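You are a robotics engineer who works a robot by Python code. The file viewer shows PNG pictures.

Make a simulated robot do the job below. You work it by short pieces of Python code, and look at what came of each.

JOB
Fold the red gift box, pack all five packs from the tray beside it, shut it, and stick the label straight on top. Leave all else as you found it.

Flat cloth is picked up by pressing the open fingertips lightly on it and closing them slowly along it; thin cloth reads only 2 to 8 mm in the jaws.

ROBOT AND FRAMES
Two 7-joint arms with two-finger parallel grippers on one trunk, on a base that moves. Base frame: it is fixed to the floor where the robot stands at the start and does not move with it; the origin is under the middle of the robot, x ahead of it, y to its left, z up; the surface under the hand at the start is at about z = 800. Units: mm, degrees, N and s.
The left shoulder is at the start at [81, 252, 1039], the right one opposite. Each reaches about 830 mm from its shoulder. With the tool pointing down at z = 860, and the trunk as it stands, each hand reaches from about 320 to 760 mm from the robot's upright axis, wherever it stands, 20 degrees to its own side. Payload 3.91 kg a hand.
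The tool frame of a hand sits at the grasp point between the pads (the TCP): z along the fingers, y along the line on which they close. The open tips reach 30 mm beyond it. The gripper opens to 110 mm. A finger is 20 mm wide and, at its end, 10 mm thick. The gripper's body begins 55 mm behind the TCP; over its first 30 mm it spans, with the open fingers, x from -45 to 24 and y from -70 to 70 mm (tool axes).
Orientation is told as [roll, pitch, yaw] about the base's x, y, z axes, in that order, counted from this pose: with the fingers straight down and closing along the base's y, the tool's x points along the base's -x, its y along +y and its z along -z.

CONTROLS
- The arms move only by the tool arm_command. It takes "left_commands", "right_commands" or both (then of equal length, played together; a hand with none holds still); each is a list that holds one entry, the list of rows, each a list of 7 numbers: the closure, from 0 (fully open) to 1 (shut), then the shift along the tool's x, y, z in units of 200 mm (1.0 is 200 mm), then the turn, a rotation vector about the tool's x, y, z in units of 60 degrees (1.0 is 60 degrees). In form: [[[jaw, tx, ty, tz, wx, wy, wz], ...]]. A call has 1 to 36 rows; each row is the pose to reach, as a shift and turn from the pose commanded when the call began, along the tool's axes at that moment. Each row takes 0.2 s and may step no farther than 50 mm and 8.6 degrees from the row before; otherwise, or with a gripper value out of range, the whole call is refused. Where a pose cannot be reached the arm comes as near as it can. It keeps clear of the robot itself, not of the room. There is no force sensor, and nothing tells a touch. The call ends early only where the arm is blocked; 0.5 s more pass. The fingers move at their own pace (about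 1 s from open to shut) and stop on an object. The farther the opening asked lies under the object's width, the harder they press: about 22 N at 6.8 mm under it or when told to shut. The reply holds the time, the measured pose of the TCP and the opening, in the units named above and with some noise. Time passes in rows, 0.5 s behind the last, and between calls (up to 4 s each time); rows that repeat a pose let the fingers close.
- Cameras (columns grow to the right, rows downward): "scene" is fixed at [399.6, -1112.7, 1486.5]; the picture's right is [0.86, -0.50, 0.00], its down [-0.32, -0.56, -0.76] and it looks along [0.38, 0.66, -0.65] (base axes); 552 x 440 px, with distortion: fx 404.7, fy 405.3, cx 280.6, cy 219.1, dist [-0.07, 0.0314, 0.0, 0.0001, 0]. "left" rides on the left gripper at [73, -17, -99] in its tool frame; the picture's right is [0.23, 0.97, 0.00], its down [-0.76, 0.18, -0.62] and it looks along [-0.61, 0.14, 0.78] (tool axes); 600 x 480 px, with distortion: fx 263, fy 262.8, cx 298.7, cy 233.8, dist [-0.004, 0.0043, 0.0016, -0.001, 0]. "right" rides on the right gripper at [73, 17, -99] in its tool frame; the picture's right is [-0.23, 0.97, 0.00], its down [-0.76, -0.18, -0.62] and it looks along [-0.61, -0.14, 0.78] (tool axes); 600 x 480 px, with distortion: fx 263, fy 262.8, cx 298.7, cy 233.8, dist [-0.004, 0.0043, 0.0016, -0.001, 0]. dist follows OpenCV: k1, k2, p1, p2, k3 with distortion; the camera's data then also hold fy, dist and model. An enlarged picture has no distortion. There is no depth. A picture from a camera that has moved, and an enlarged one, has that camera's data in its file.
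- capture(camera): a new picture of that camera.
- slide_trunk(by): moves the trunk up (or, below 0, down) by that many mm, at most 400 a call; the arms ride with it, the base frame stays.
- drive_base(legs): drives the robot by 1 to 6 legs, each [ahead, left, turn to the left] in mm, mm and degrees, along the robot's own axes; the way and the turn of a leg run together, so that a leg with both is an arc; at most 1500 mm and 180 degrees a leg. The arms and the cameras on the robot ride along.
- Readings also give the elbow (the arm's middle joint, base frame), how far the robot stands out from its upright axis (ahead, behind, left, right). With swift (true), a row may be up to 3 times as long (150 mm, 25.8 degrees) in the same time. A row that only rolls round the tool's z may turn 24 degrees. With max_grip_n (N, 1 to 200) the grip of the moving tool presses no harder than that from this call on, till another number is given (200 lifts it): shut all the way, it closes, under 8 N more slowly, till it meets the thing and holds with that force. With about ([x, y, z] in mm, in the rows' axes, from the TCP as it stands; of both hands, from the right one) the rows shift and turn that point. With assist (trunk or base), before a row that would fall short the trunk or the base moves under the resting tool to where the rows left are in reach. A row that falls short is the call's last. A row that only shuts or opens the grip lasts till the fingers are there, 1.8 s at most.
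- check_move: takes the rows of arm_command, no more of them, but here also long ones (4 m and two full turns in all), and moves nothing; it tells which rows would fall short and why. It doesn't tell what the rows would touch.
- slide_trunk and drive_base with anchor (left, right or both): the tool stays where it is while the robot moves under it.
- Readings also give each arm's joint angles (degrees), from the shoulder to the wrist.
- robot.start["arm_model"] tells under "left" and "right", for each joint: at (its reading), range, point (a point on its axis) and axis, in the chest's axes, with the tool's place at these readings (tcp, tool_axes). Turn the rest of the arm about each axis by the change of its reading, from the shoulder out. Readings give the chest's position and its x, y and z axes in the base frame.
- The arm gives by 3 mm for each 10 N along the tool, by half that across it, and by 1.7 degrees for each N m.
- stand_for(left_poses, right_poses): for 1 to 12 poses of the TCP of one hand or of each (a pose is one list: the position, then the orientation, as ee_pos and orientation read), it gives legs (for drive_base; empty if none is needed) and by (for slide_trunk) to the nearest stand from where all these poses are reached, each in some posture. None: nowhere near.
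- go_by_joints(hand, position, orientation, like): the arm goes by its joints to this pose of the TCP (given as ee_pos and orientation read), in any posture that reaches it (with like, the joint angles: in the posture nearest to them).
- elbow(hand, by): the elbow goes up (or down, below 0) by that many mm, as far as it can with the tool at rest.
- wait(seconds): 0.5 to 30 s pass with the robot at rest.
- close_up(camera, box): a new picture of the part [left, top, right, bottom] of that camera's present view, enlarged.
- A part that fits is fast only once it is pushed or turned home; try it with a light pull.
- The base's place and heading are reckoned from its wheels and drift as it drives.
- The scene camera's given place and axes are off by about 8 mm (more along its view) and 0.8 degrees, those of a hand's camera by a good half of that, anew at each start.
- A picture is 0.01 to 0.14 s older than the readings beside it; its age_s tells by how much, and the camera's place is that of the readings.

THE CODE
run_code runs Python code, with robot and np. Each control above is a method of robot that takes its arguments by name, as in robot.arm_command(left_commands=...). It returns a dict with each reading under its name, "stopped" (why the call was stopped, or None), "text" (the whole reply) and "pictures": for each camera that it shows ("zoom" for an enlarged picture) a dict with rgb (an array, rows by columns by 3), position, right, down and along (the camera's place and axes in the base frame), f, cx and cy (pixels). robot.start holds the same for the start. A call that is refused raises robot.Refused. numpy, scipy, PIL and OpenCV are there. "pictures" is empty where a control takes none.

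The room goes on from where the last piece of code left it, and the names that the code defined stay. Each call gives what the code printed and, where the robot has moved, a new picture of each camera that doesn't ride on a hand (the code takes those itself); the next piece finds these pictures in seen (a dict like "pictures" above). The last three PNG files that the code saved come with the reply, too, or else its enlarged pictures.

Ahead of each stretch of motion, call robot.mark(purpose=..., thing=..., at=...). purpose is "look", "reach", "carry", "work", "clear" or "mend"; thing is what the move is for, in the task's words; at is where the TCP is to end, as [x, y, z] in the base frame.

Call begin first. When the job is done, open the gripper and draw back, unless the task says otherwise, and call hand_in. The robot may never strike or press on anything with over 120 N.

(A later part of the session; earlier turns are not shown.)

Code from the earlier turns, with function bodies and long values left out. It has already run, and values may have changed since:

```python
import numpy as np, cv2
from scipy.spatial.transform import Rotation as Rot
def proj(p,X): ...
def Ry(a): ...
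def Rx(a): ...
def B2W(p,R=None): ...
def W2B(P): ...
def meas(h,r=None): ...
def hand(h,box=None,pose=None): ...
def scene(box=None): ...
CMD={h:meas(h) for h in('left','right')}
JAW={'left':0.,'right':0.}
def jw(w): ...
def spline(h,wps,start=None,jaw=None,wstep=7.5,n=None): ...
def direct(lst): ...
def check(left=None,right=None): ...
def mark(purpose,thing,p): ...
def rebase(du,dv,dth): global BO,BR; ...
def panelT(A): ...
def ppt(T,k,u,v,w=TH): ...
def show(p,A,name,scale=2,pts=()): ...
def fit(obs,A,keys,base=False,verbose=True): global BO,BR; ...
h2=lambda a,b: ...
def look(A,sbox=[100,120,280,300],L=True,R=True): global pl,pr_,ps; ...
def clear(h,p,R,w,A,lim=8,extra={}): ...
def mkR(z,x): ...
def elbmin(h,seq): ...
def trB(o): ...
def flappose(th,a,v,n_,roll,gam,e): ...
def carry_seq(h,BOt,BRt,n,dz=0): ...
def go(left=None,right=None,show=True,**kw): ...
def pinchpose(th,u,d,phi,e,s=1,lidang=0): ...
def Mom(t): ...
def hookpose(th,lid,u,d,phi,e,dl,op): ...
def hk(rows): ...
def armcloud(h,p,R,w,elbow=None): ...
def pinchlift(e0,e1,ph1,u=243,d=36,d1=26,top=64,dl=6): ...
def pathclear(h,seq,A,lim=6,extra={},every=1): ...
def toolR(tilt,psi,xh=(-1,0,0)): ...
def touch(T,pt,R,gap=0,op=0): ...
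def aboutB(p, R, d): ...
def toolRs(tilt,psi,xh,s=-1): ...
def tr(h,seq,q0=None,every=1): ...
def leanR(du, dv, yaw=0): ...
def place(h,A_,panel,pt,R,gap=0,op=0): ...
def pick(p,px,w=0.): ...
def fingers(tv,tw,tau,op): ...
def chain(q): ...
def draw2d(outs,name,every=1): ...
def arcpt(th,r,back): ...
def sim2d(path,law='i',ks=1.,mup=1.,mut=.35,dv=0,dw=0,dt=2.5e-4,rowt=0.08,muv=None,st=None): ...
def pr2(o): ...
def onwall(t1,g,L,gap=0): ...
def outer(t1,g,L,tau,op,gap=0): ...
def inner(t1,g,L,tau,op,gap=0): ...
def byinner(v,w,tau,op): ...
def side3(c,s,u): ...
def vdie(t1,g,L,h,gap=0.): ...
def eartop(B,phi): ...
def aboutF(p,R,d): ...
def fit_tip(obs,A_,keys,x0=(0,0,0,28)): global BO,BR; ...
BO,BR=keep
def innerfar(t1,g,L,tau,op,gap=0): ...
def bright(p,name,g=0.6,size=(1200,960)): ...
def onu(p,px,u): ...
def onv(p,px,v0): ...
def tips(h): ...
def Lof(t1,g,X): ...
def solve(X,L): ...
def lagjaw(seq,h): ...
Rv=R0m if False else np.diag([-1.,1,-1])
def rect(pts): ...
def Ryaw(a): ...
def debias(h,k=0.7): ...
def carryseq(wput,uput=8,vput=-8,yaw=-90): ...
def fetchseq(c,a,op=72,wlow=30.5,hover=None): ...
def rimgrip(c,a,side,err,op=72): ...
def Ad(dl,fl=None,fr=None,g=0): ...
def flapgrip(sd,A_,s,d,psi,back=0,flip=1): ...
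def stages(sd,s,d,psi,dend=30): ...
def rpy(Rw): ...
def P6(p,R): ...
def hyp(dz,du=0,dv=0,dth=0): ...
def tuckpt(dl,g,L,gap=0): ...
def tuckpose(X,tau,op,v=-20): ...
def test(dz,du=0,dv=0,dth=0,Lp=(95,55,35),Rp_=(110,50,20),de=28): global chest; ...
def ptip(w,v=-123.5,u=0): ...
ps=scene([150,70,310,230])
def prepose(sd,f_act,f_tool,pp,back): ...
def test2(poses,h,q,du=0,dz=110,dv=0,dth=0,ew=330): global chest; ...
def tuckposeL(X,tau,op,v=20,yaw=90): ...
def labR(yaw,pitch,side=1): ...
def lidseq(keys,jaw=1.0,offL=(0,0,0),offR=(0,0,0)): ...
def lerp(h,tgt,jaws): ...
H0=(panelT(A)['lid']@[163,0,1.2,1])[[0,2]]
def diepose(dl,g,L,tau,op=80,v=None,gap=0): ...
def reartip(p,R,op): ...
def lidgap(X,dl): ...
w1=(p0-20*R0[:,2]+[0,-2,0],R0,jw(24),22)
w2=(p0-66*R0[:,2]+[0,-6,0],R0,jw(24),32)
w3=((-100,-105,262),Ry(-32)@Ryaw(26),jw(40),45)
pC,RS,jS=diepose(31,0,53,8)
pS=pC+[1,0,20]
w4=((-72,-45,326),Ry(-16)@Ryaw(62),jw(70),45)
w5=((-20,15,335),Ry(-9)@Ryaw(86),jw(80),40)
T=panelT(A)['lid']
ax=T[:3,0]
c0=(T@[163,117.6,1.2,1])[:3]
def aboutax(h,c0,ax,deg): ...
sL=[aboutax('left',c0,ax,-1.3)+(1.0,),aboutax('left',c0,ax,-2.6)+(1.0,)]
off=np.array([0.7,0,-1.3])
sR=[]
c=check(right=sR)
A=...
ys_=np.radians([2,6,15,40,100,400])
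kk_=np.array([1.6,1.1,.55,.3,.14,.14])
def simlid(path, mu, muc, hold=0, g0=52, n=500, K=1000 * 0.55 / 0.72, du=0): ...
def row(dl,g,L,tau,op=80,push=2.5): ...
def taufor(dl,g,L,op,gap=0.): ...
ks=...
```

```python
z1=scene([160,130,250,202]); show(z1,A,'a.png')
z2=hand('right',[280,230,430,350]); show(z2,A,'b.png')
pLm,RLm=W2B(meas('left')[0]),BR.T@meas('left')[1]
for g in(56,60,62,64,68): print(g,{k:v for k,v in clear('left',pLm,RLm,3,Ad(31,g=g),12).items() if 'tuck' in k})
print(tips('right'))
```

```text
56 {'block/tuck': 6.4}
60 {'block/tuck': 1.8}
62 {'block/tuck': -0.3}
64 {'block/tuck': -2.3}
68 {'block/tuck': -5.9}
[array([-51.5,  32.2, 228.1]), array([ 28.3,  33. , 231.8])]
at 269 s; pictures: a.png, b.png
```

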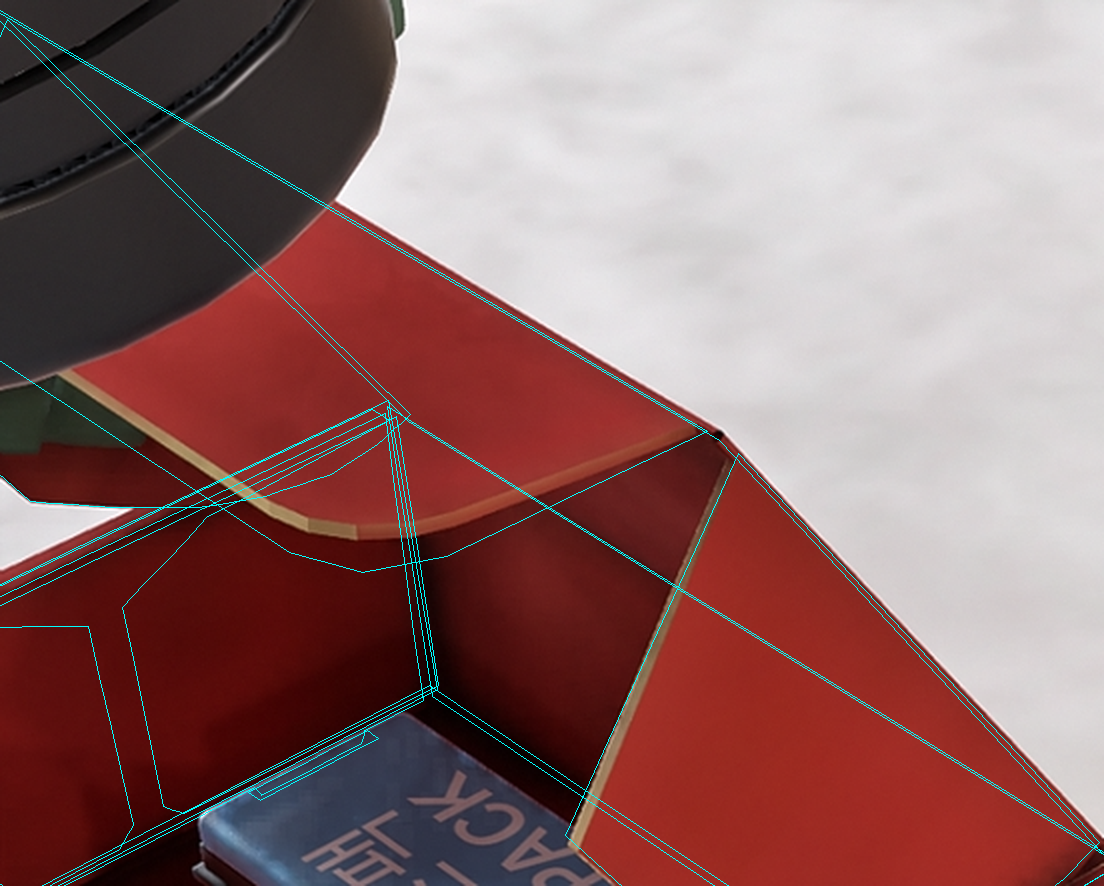

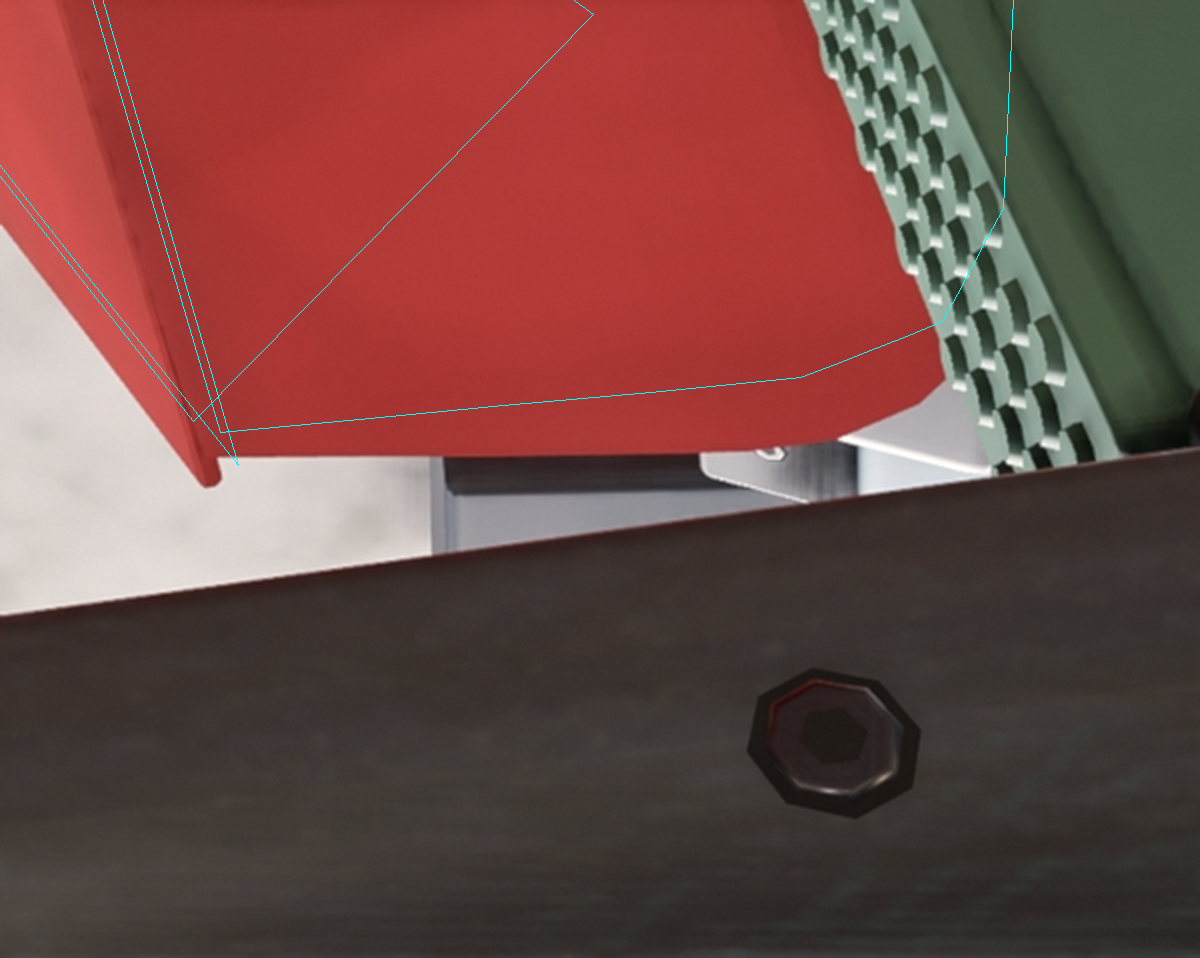

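```python
obs=[(z1,h2(308,524),'tuck',398,-93,1.2),(z1,h2(357,531),'tuck',393,-107,1.2),(z1,h2(718,434),'lid',323,-117.6,1.2),(z1,h2(573,849),'fR',290.6,-189,1.2),(z2,h2(207,478),'lid',323,117.6,1.2),(z2,h2(920,403),'tuck',393,107,0)]
x=fit(obs,A,['lid','tuck','fR'])
dl=x[0]+A['B']-90; g=x[1]; X=tips('right')[0][[0,2]]
C=tuckpt(dl,g,0,-1.2); b=np.radians(dl+g); print(dl,g,'L',(X-C)@[-np.sin(b),np.cos(b)],'gap',(X-C)@[np.cos(b),np.sin(b)]-1.2)
```

```text
{'lid': np.float64(31.2), 'tuck': np.float64(54.7), 'fR': np.float64(87.5)} base [] res mm [-3.  -1.7  1.3  1.   2.  -0.9  1.3 -2.2  0.9  0.   2.5 -1.6]
30.46134967987058 54.72144511559054 L 53.32481001386618 gap 1.8232860978811833
at 269 s; pictures: none, as the robot has not moved
```

```python
offD=np.array([0.2,-0.3,-5.5])
def dierows(ks,off=None):
    out=[]
    for k in ks:
        p,R,j=diepose(*k); out.append(B2W(p+(offD if off is None else off),R)+(j,))
    return out
T=panelT(A)['fL']; dhL=T[:3,1]; shL=T[:3,0]
pLc,RLc=W2B(CMD['left'][0]),BR.T@CMD['left'][1]
sR=dierows([(30.6,61,55,1)]*4+[(31,66,55,-1),(31.5,72,55,-4)])
sL=[CMD['left']+(1.0,)]*2+[CMD['left']+(jw(12),)]+direct([(pLc+9*dhL+2*shL,RLc,jw(12)),(pLc+18*dhL+5*shL,Ry(1)@RLc,jw(12)),(pLc+21*dhL+7*shL,Ry(1.5)@RLc,jw(12))])
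print([W2B(s[0]).round(0).tolist() for s in sR])
print(clear('left',W2B(sL[-1][0])+[0,0,4],BR.T@sL[-1][1],12,Ad(31.5,g=73),14))
c=check(left=sL,right=sR)
if 'every row' in c['text']:
    mark('work','tuck of the lid',W2B(sR[-1][0]))
    r=go(left=sL,right=sR); A=Ad(31.5,g=72); A['fR']=88
    look(A,[130,110,290,270],L=False)
```

```text
[[-14.0, 32.0, 245.0], [-14.0, 32.0, 245.0], [-14.0, 32.0, 245.0], [-14.0, 32.0, 245.0], [-14.0, 32.0, 238.0], [-13.0, 32.0, 229.0]]
{'tip/fL': 4.1, 'fing/fL': 4.1, 'block/tuck': -1.5}
every row is in reach
["left joints allow a turn about the tool's z of: [140.0, -230.0]", "right joints allow a turn about the tool's z of: [210.0, -140.0]"]
left at [-33.  119.5 130. ] err [-0.   0.6  4.6] rot [-0.3 -0.7 -0.3] w 11.7 q [ 124.   24. -131.  125. -163.   86.  -52.] elb [-156.  366.  402.]
right at [-14.5  32.7 234.4] err [-1.9  1.   5.3] rot [0.1 0.  0.5] w 80.1 q [123.  -0. -94.  63. 103. -92. -31.] elb [-183. -217.  416.]
t 271.1 stopped None chest [115.3, -413.9, 1174.6]
at 271 s; pictures: scene, a.png, c.png
```

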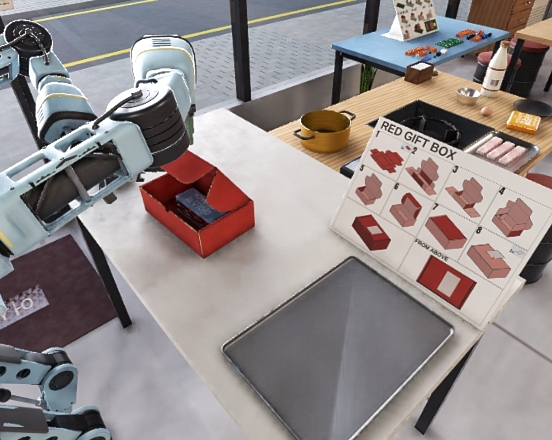

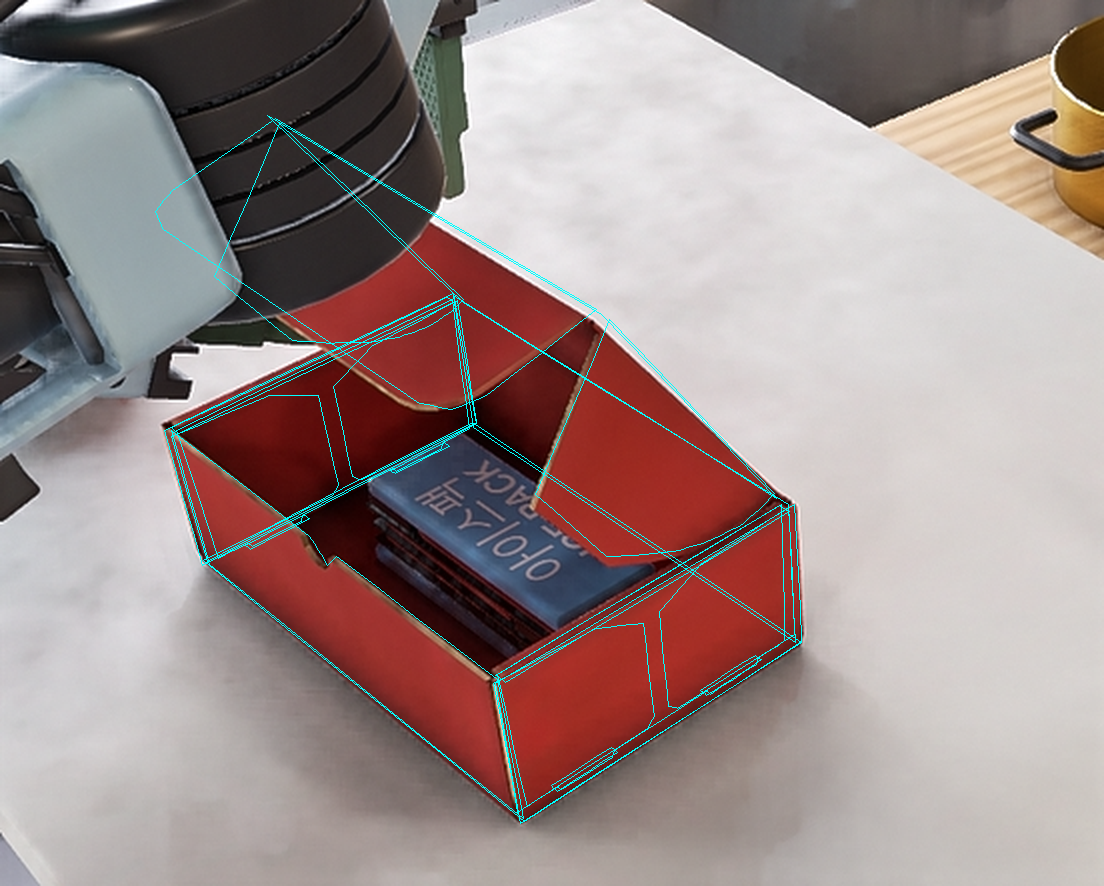

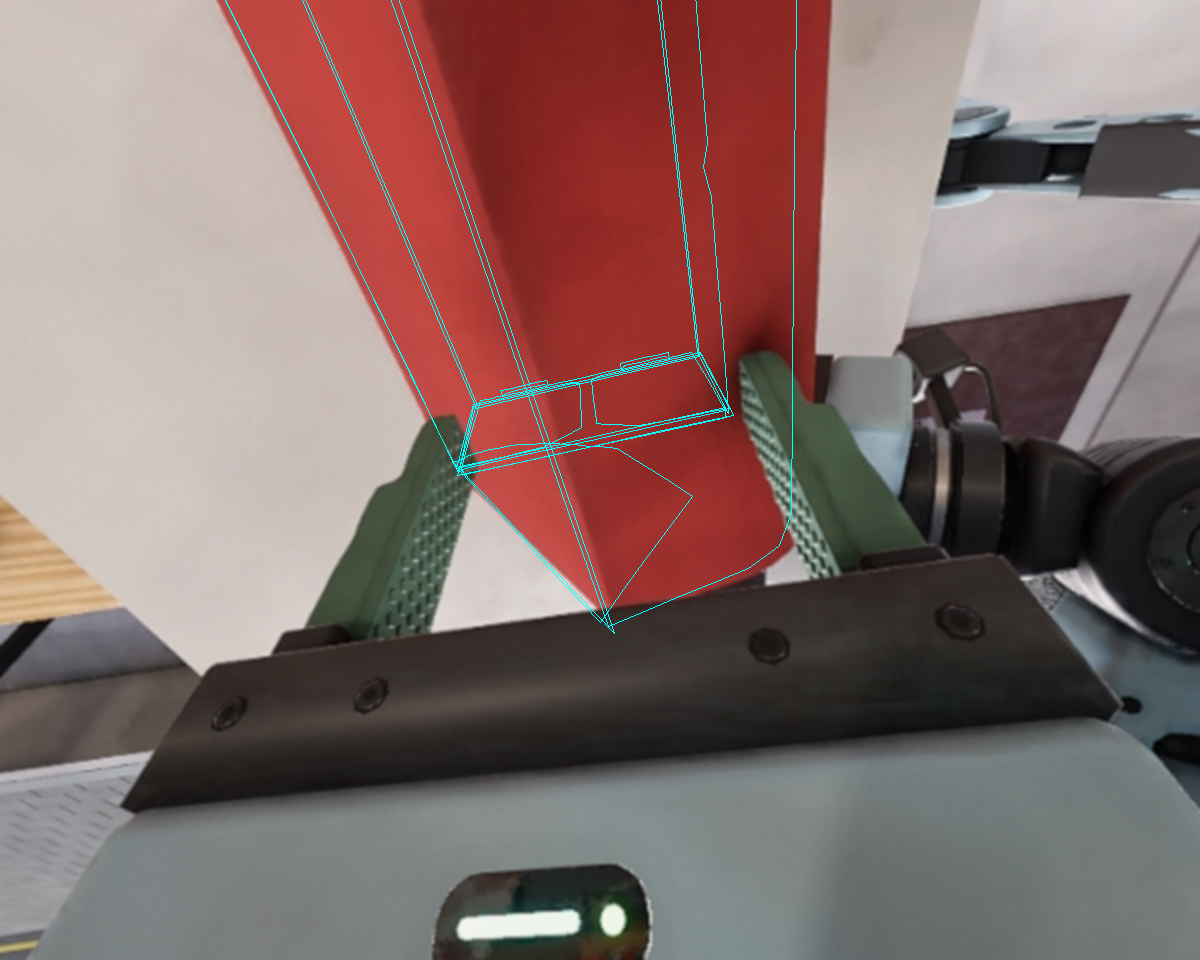

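```python
A=Ad(34.5,g=64)
z1=scene([160,130,250,202]); show(z1,A,'a.png')
z2=hand('right',[280,150,480,310]); show(z2,A,'b.png')
z3=hand('left'); show(z3,A,'c.png')
```

```text
at 271 s; pictures: a.png, b.png, c.png
```

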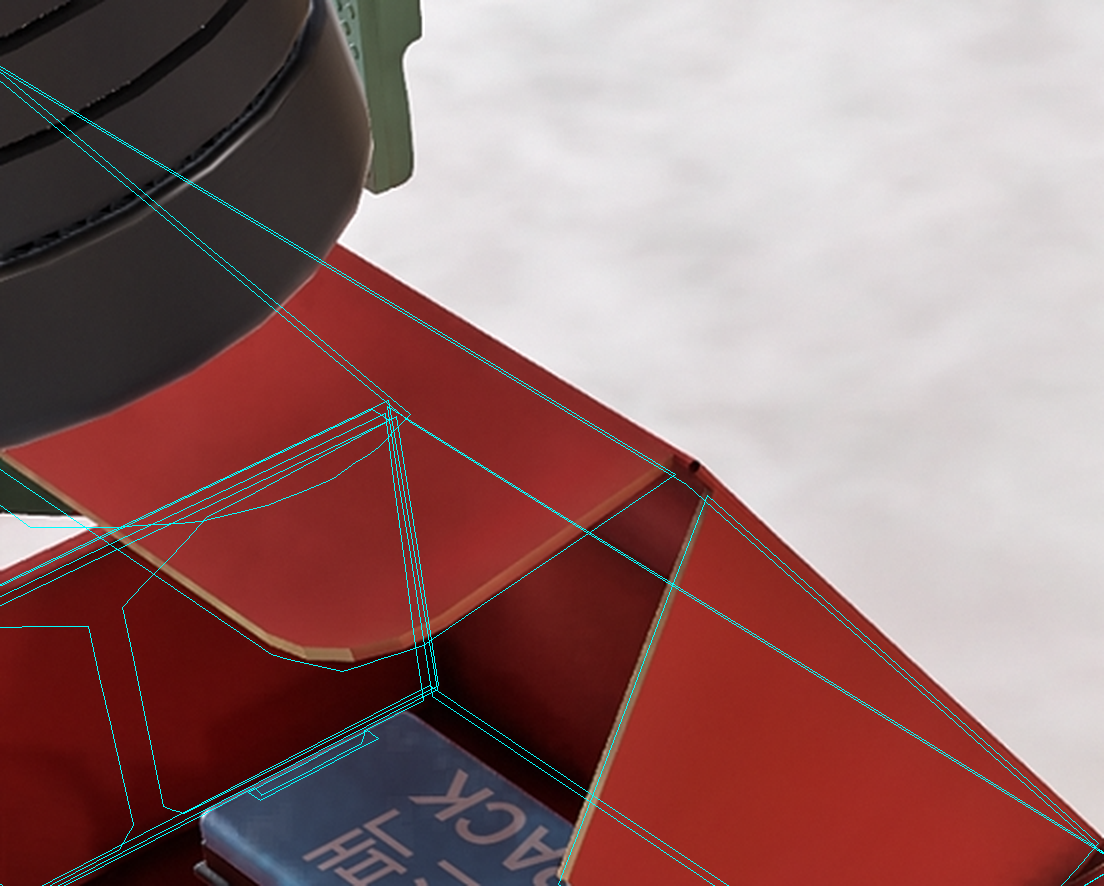

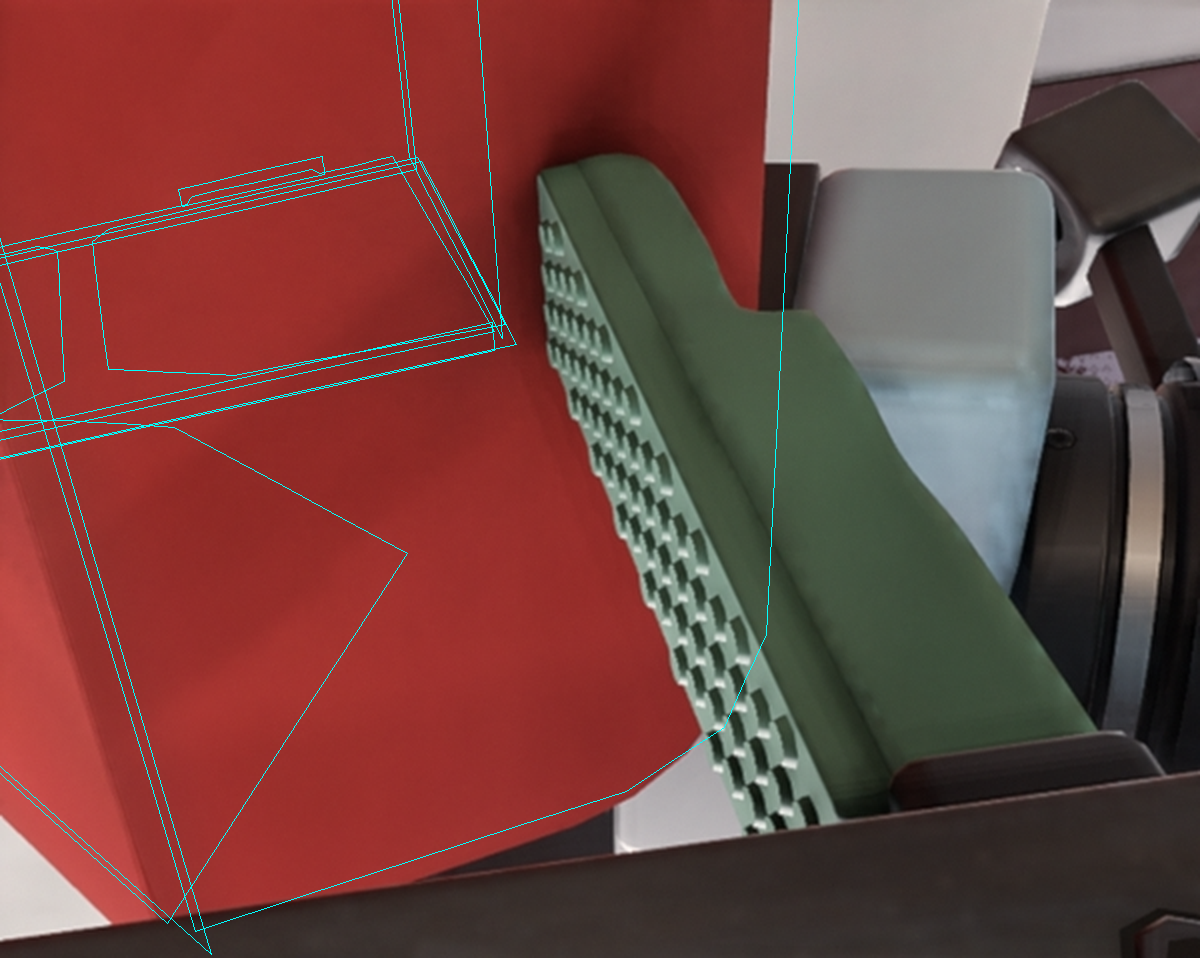

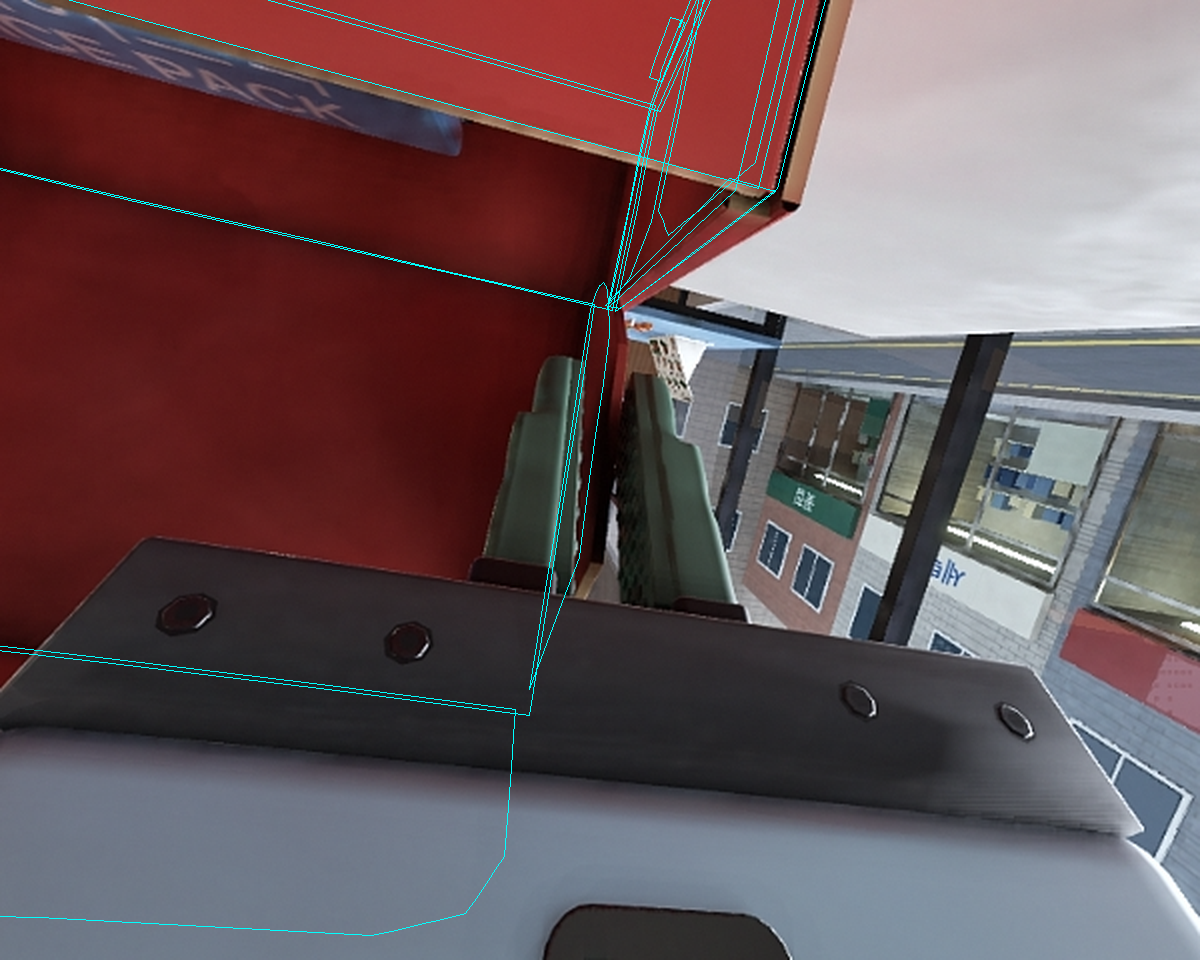

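```python
obs=[(z1,h2(305,652),'tuck',398,-93,1.2),(z1,h2(352,655),'tuck',393,-107,1.2),(z1,h2(694,466),'lid',323,-117.6,1.2),(z2,h2(632,798),'tuck',380,113,0),(z2,h2(697,741),'tuck',393,107,0)]
x=fit(obs,A,['lid','tuck'])
def fingerL(dl,g):
    X=tips('right')[0][[0,2]]; C=tuckpt(dl,g,0,-1.2); b=np.radians(dl+g); print('delta',round(dl,1),'g',round(g,1),'L',round((X-C)@[-np.sin(b),np.cos(b)],1),'gap',round((X-C)@[np.cos(b),np.sin(b)]-1.2,1),'rho',round(np.linalg.norm(X-H0),1),'reargap',round(lidgap(tips('right')[1],dl),1))
fingerL(x[0]+A['B']-90,x[1])
# tuck edge seen by the right camera
for dl,g in[(33.3,65),(33.3,67),(33.8,65),(33.8,67)]:
    T=panelT(Ad(dl,g=g)); uv=proj(z2,np.array([ppt(T,'tuck',398,v,0) for v in(10,45)]))*2+1; print(dl,g,uv.round(0).tolist()); fingerL(dl,g)
pLm,RLm=W2B(meas('left')[0]),BR.T@meas('left')[1]
print(clear('left',pLm,RLm,12,Ad(33.5,g=66),12))
```

```text
{'lid': np.float64(34.1), 'tuck': np.float64(67.5)} base [] res mm [-3.5 -0.6  0.8  1.7  1.3 -0.2 -2.9  1.   1.2 -0.3]
delta 33.4 g 67.5 L 51.8 gap -0.4 rho 186.7 reargap 14.8
33.3 65 [[795.0, -29.0], [778.0, 319.0]]
delta 33.3 g 65 L 52.0 gap -2.8 rho 186.7 reargap 14.7
33.3 67 [[778.0, -38.0], [764.0, 306.0]]
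delta 33.3 g 67 L 52.1 gap -1.0 rho 186.7 reargap 14.7
33.8 65 [[801.0, -37.0], [783.0, 309.0]]
delta 33.8 g 65 L 50.8 gap -1.8 rho 186.7 reargap 15.8
33.8 67 [[784.0, -46.0], [769.0, 297.0]]
delta 33.8 g 67 L 50.8 gap -0.0 rho 186.7 reargap 15.8
{'tip/fL': 3.5, 'fing/fL': 3.3, 'block/tuck': -0.9}
at 271 s; pictures: none, as the robot has not moved
```

```python
A=Ad(33.4,g=67.5)
z4=hand('left',[340,60,440,140])
obs=[(z3,h2(791,205),'L',-83,210,1.2),(z3,h2(768,197),'F',-162.6,125.6,1.2),(ps,h2(494,678),'F',-162.6,-125.6,1.2),(ps,h2(521,822),'R',-83,-128.5,0),(ps,h2(803,643),'R',83,-128.5,0),(ps,h2(165,427),'L',-83,210,0),(ps,h2(203,564),'L',-83,128.5,0)]
x=fit(obs,A,[],base=True); print(pick(z3,h2(791,205),82.7).round(1))
pLc,RLc=W2B(CMD['left'][0]),BR.T@CMD['left'][1]; T=panelT(A)['fL']; dhL=T[:3,1]; shL=T[:3,0]; dhL[1]=0
RH=Rx(-26)@Rv; tipH=np.array([55,134.5,82.4]); pH=tipH-30*RH[:,2]
e1=(pLc+24*dhL+16*shL,Ry(2)@RLc,jw(12),15); e2=(pLc+25*dhL+22*shL+[0,40,4],Rx(-5)@Ry(5)@RLc,jw(8),25); e3=((-10,186,146),Rx(-20)@Ry(26)@RLc,1.0,35); e4=(pH-22*RH[:,2]+[0,5,0],RH,1.0,30)
sL=spline('left',[e1,e2,e3,e4],wstep=8)
Rc=armcloud('right',W2B(meas('right')[0]),BR.T@meas('right')[1],80)
print(len(sL),pathclear('left',[(P+[0,0,4],R,j) for P,R,j in sL],A,14,{'R':Rc})); elbmin('left',sL)
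for i,(P,R,j) in enumerate(sL): print(W2B(P).round(0),(BR.T@R)[:,2].round(2),pathclear('left',[(P+[0,0,4],R,j)],A,9))
print(clear('left',pH,RH,0,A,15))
check(left=sL);
```

```text
{} base [ 1.1   1.04 -0.35] res mm [ 0.1 -0.9 -0.1 -0.6 -0.1  0.3  0.6  1.   1.   0.1 -0.7 -0.9 -0.8 -2.2]
[-79.1 131.   82.7]
12 {'tip/fL': (2.9, 0), 'fing/fL': (3.3, 0), 'block/tuck': (3.2, 0), 'body/tuck': (13.7, 4)}
elbow min w 398.0 end [-176.  411.  420.] q min [ 123.   23. -145.   77. -163.   21. -153.] max [ 146.   46. -127.  135.  -45.   89.  -50.]
[-49. 116. 125.] [ 0.87 -0.01 -0.49] {'tip/fL': (2.9, 0), 'fing/fL': (3.3, 0), 'block/tuck': (3.2, 0)}
[-61. 119. 126.] [ 0.86 -0.01 -0.51] {'tip/fL': (4.5, 0)}
[-67. 139. 129.] [ 0.85 -0.03 -0.53] {'tip/fL': (5.1, 0)}
[-65. 162. 135.] [ 0.82 -0.07 -0.57] {}
[-52. 175. 140.] [ 0.76 -0.13 -0.64] {}
[-32. 184. 144.] [ 0.68 -0.2  -0.7 ] {}
[-13. 187. 146.] [ 0.6  -0.27 -0.75] {}
[  1. 183. 146.] [ 0.5  -0.32 -0.81] {}
[ 14. 179. 144.] [ 0.38 -0.36 -0.85] {}
[ 28. 174. 141.] [ 0.26 -0.39 -0.88] {}
[ 41. 169. 136.] [ 0.13 -0.42 -0.9 ] {}
[ 55. 162. 129.] [-0.   -0.44 -0.9 ] {}
{'tip/BL': 5.8, 'tip/L': 1.2, 'tip/sL': 1.2, 'tip/iL': 4.2, 'tip/lid': 12.9, 'tip/fL': 6.5, 'fing/lid': 12.3, 'fing/fL': 12.2, 'body/lid': 11.8, 'body/fL': 11.8}
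every row is in reach
at 271 s; pictures: scene, 750_zoom.png
```

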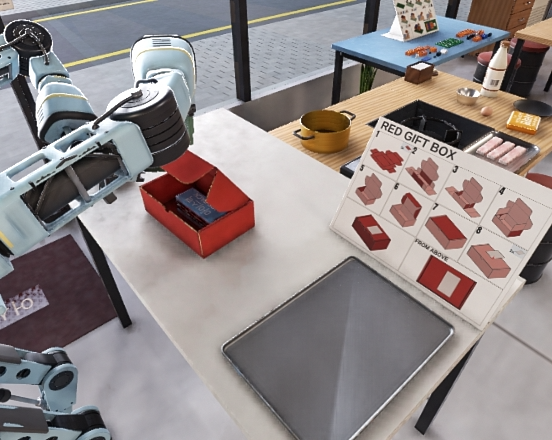

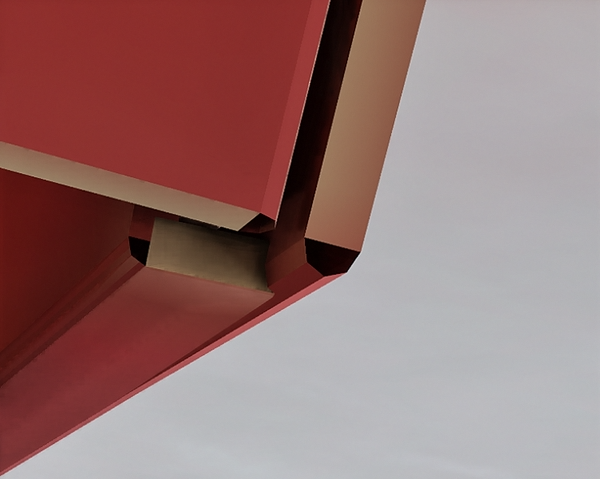

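```python
rebase(1.0,1.0,-0.3)
pLc,RLc=W2B(CMD['left'][0]),BR.T@CMD['left'][1]
tipH=np.array([56,133.0,82.4]); pH=tipH-30*RH[:,2]
e1=(pLc+27*dhL+17*shL+[0,1,0],Ry(2)@RLc,jw(12),15); e2=(pLc+28*dhL+23*shL+[0,42,4],Rx(-5)@Ry(5)@RLc,jw(8),25); e3=((-10,184,146),Rx(-20)@Ry(26)@RLc,1.0,35); e4=(pH-16*RH[:,2]+[0,1,0],RH,1.0,30)
sL=spline('left',[e1,e2,e3,e4],wstep=8)
print(pathclear('left',[(P+[0,0,3],R,j) for P,R,j in sL],A,10))
c=check(left=sL)
if 'every row' in c['text']:
    mark('reach','left wall of the box, to hold it',pH)
    r=go(left=sL)
    look(A,[130,110,290,270])
```

```text
{'tip/fL': (2.4, 0), 'fing/fL': (4.5, 0), 'block/tuck': (5.4, 0)}
every row is in reach
["left joints allow a turn about the tool's z of: [30.0, -340.0]"]
left at [ 56.6 153.1 128.1] err [ 0.6 -1.   4.4] rot [-0.3 -0.5 -0.2] w 0.2 q [ 120.   35. -111.   76.  -59.   57. -146.] elb [-179.  424.  383.]
right at [-14.2  31.1 233.1] err [-0.4  0.4  4. ] rot [ 0.1 -0.2  0.4] w 79.7 q [123.  -0. -94.  64. 103. -92. -31.] elb [-181. -221.  413.]
t 274.0 stopped None chest [116.4, -413.1, 1172.7]
at 274 s; pictures: scene, a.png, b.png, c.png
```

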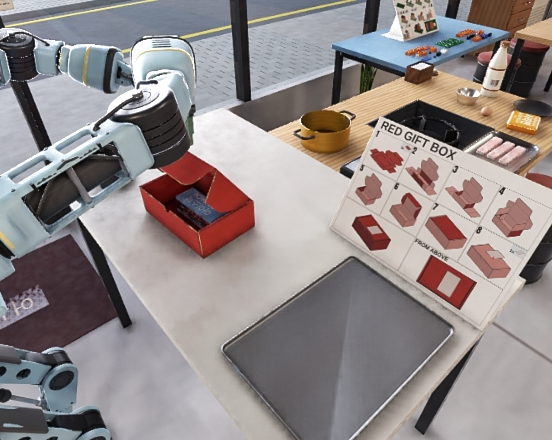

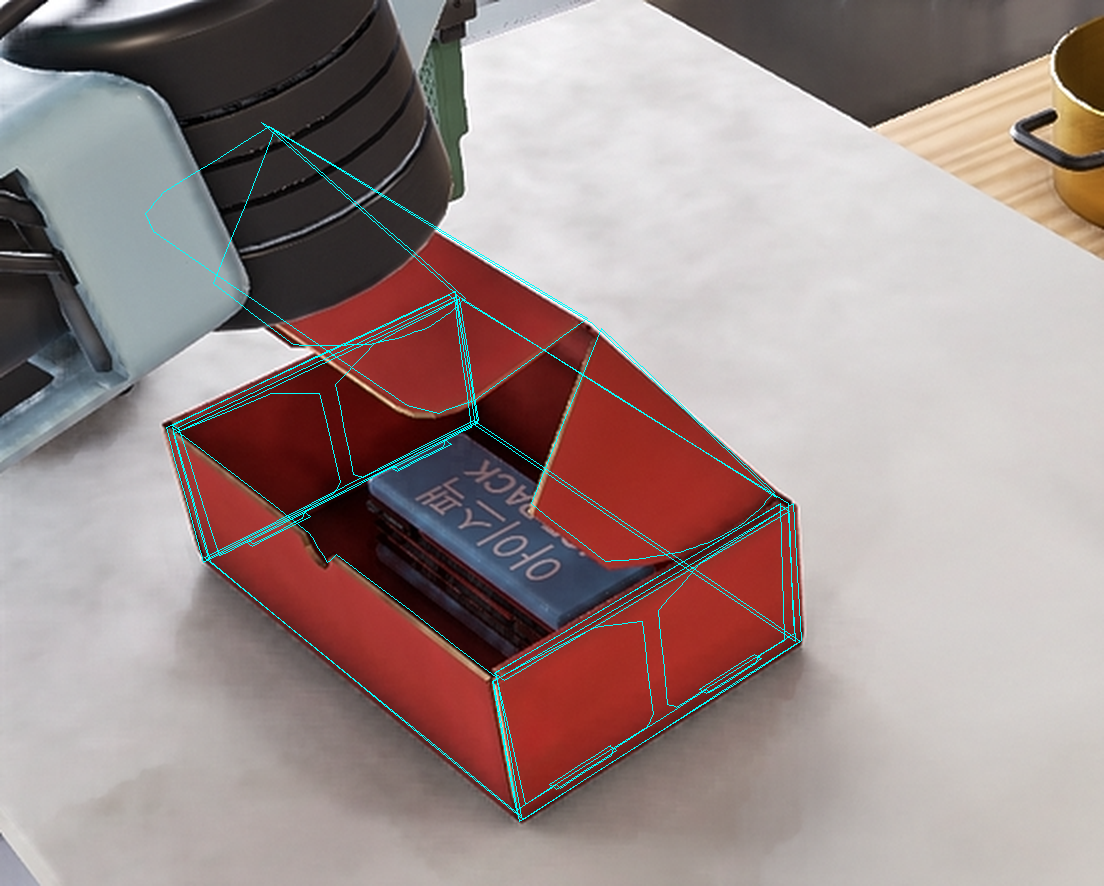

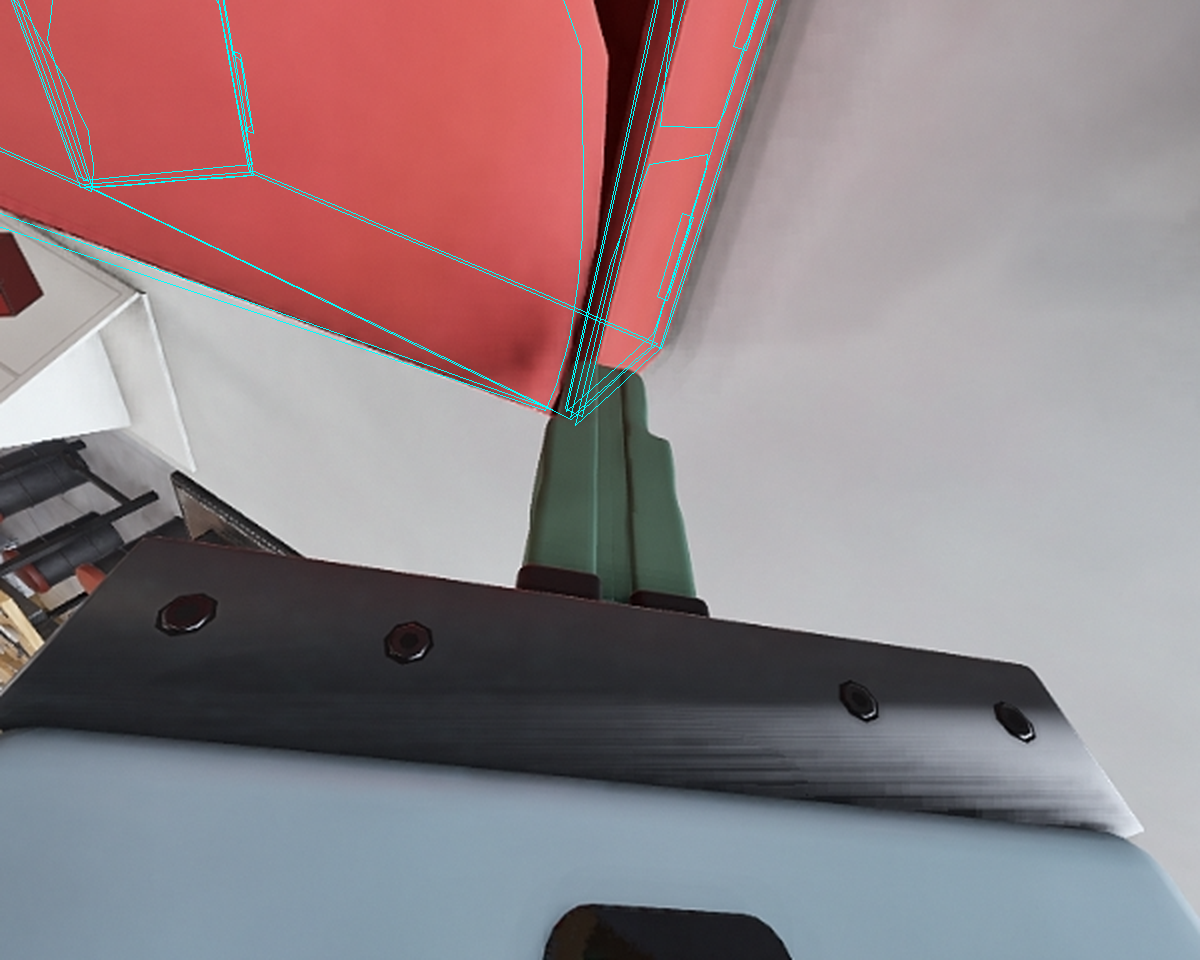

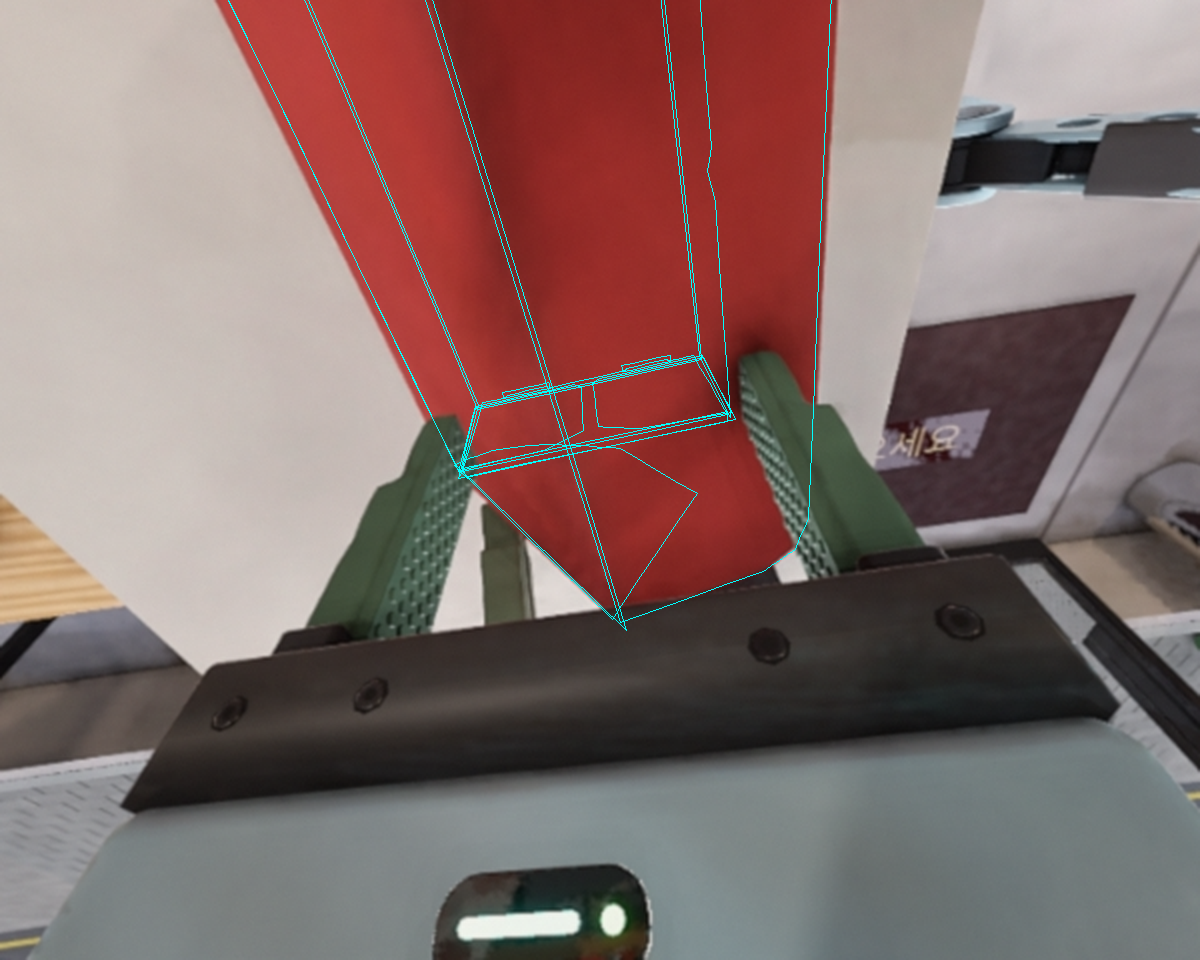

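```python
ks=[(34.5,68,50),(35,77,50),(36.5,87,50),(39.5,97,50),(43.5,105,50),(48.5,110,50)]
taus=[-4,-7,-10,-10.5]+[taufor(*k,80,gap=0.5) for k in ks[4:]]
print([round(taufor(*k,80,gap=0.5),1) for k in ks],taus)
ks=[k+(t,) for k,t in zip(ks,taus)]
for mu,muc in[(.35,.2),(.25,.3),(1.4,.35)]:
    print('mu',mu,muc,[o[0].tolist() for o in simlid([row(30.8,52,53,3),row(34.5,66.5,50,-4)]+[row(*k) for k in ks],mu,muc,hold=0)][-3:])
offD=np.array([-0.8,-0.3,-5.0])
sR=[CMD['right']+(JAW['right'],)]+dierows(ks)
pHc=pH+[-0.6,1.0,-4.2]
sL=direct([(pHc-4*RH[:,2],RH,1.0),(pHc+3*RH[:,2],RH,1.0),(pHc+7*RH[:,2],RH,1.0)])
print([W2B(s[0]).round(0).tolist() for s in sR])
c=check(left=sL,right=sR)
if 'every row' in c['text']:
    mark('work','tuck of the lid',W2B(sR[-1][0]))
    r=go(left=sL,right=sR); A=Ad(48.5,g=110); A['fL']=88
    look(A,[130,110,290,270])
```

```text
[np.float64(-19.0), np.float64(-16.2), np.float64(-13.4), np.float64(-10.5), np.float64(-7.5), np.float64(-3.6)] [-4, -7, -10, -10.5, np.float64(-7.535708528064951), np.float64(-3.6433364292652755)]
mu 0.35 0.2 [[56.0, 34.0], [62.0, 32.0], [66.0, 30.0]]
mu 0.25 0.3 [[56.0, 34.0], [62.0, 32.0], [66.0, 30.0]]
mu 1.4 0.35 [[38.0, 96.0], [42.0, 103.0], [47.0, 108.0]]
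[[-14.0, 31.0, 229.0], [-16.0, 32.0, 227.0], [-14.0, 32.0, 216.0], [-11.0, 32.0, 202.0], [-11.0, 32.0, 188.0], [-12.0, 32.0, 176.0], [-16.0, 32.0, 165.0]]
every row is in reach
["left joints allow a turn about the tool's z of: [30.0, -340.0]", "right joints allow a turn about the tool's z of: [210.0, -140.0]"]
left at [ 55.8 143.8 109.2] err [ 0.4 -0.3 10.3] rot [-0.3 -0.7  0. ] w 0.2 q [ 117.   33. -111.   76.  -60.   55. -146.] elb [-178.  411.  369.]
right at [-15.9  32.7 169.4] err [-0.2  1.   4.4] rot [ 0.2 -0.   0.2] w 80.4 q [118.  -0. -97.  65. 100. -87. -30.] elb [-179. -221.  382.]
t 275.9 stopped None chest [115.8, -414.2, 1172.1]
at 276 s; pictures: scene, a.png, b.png, c.png
```

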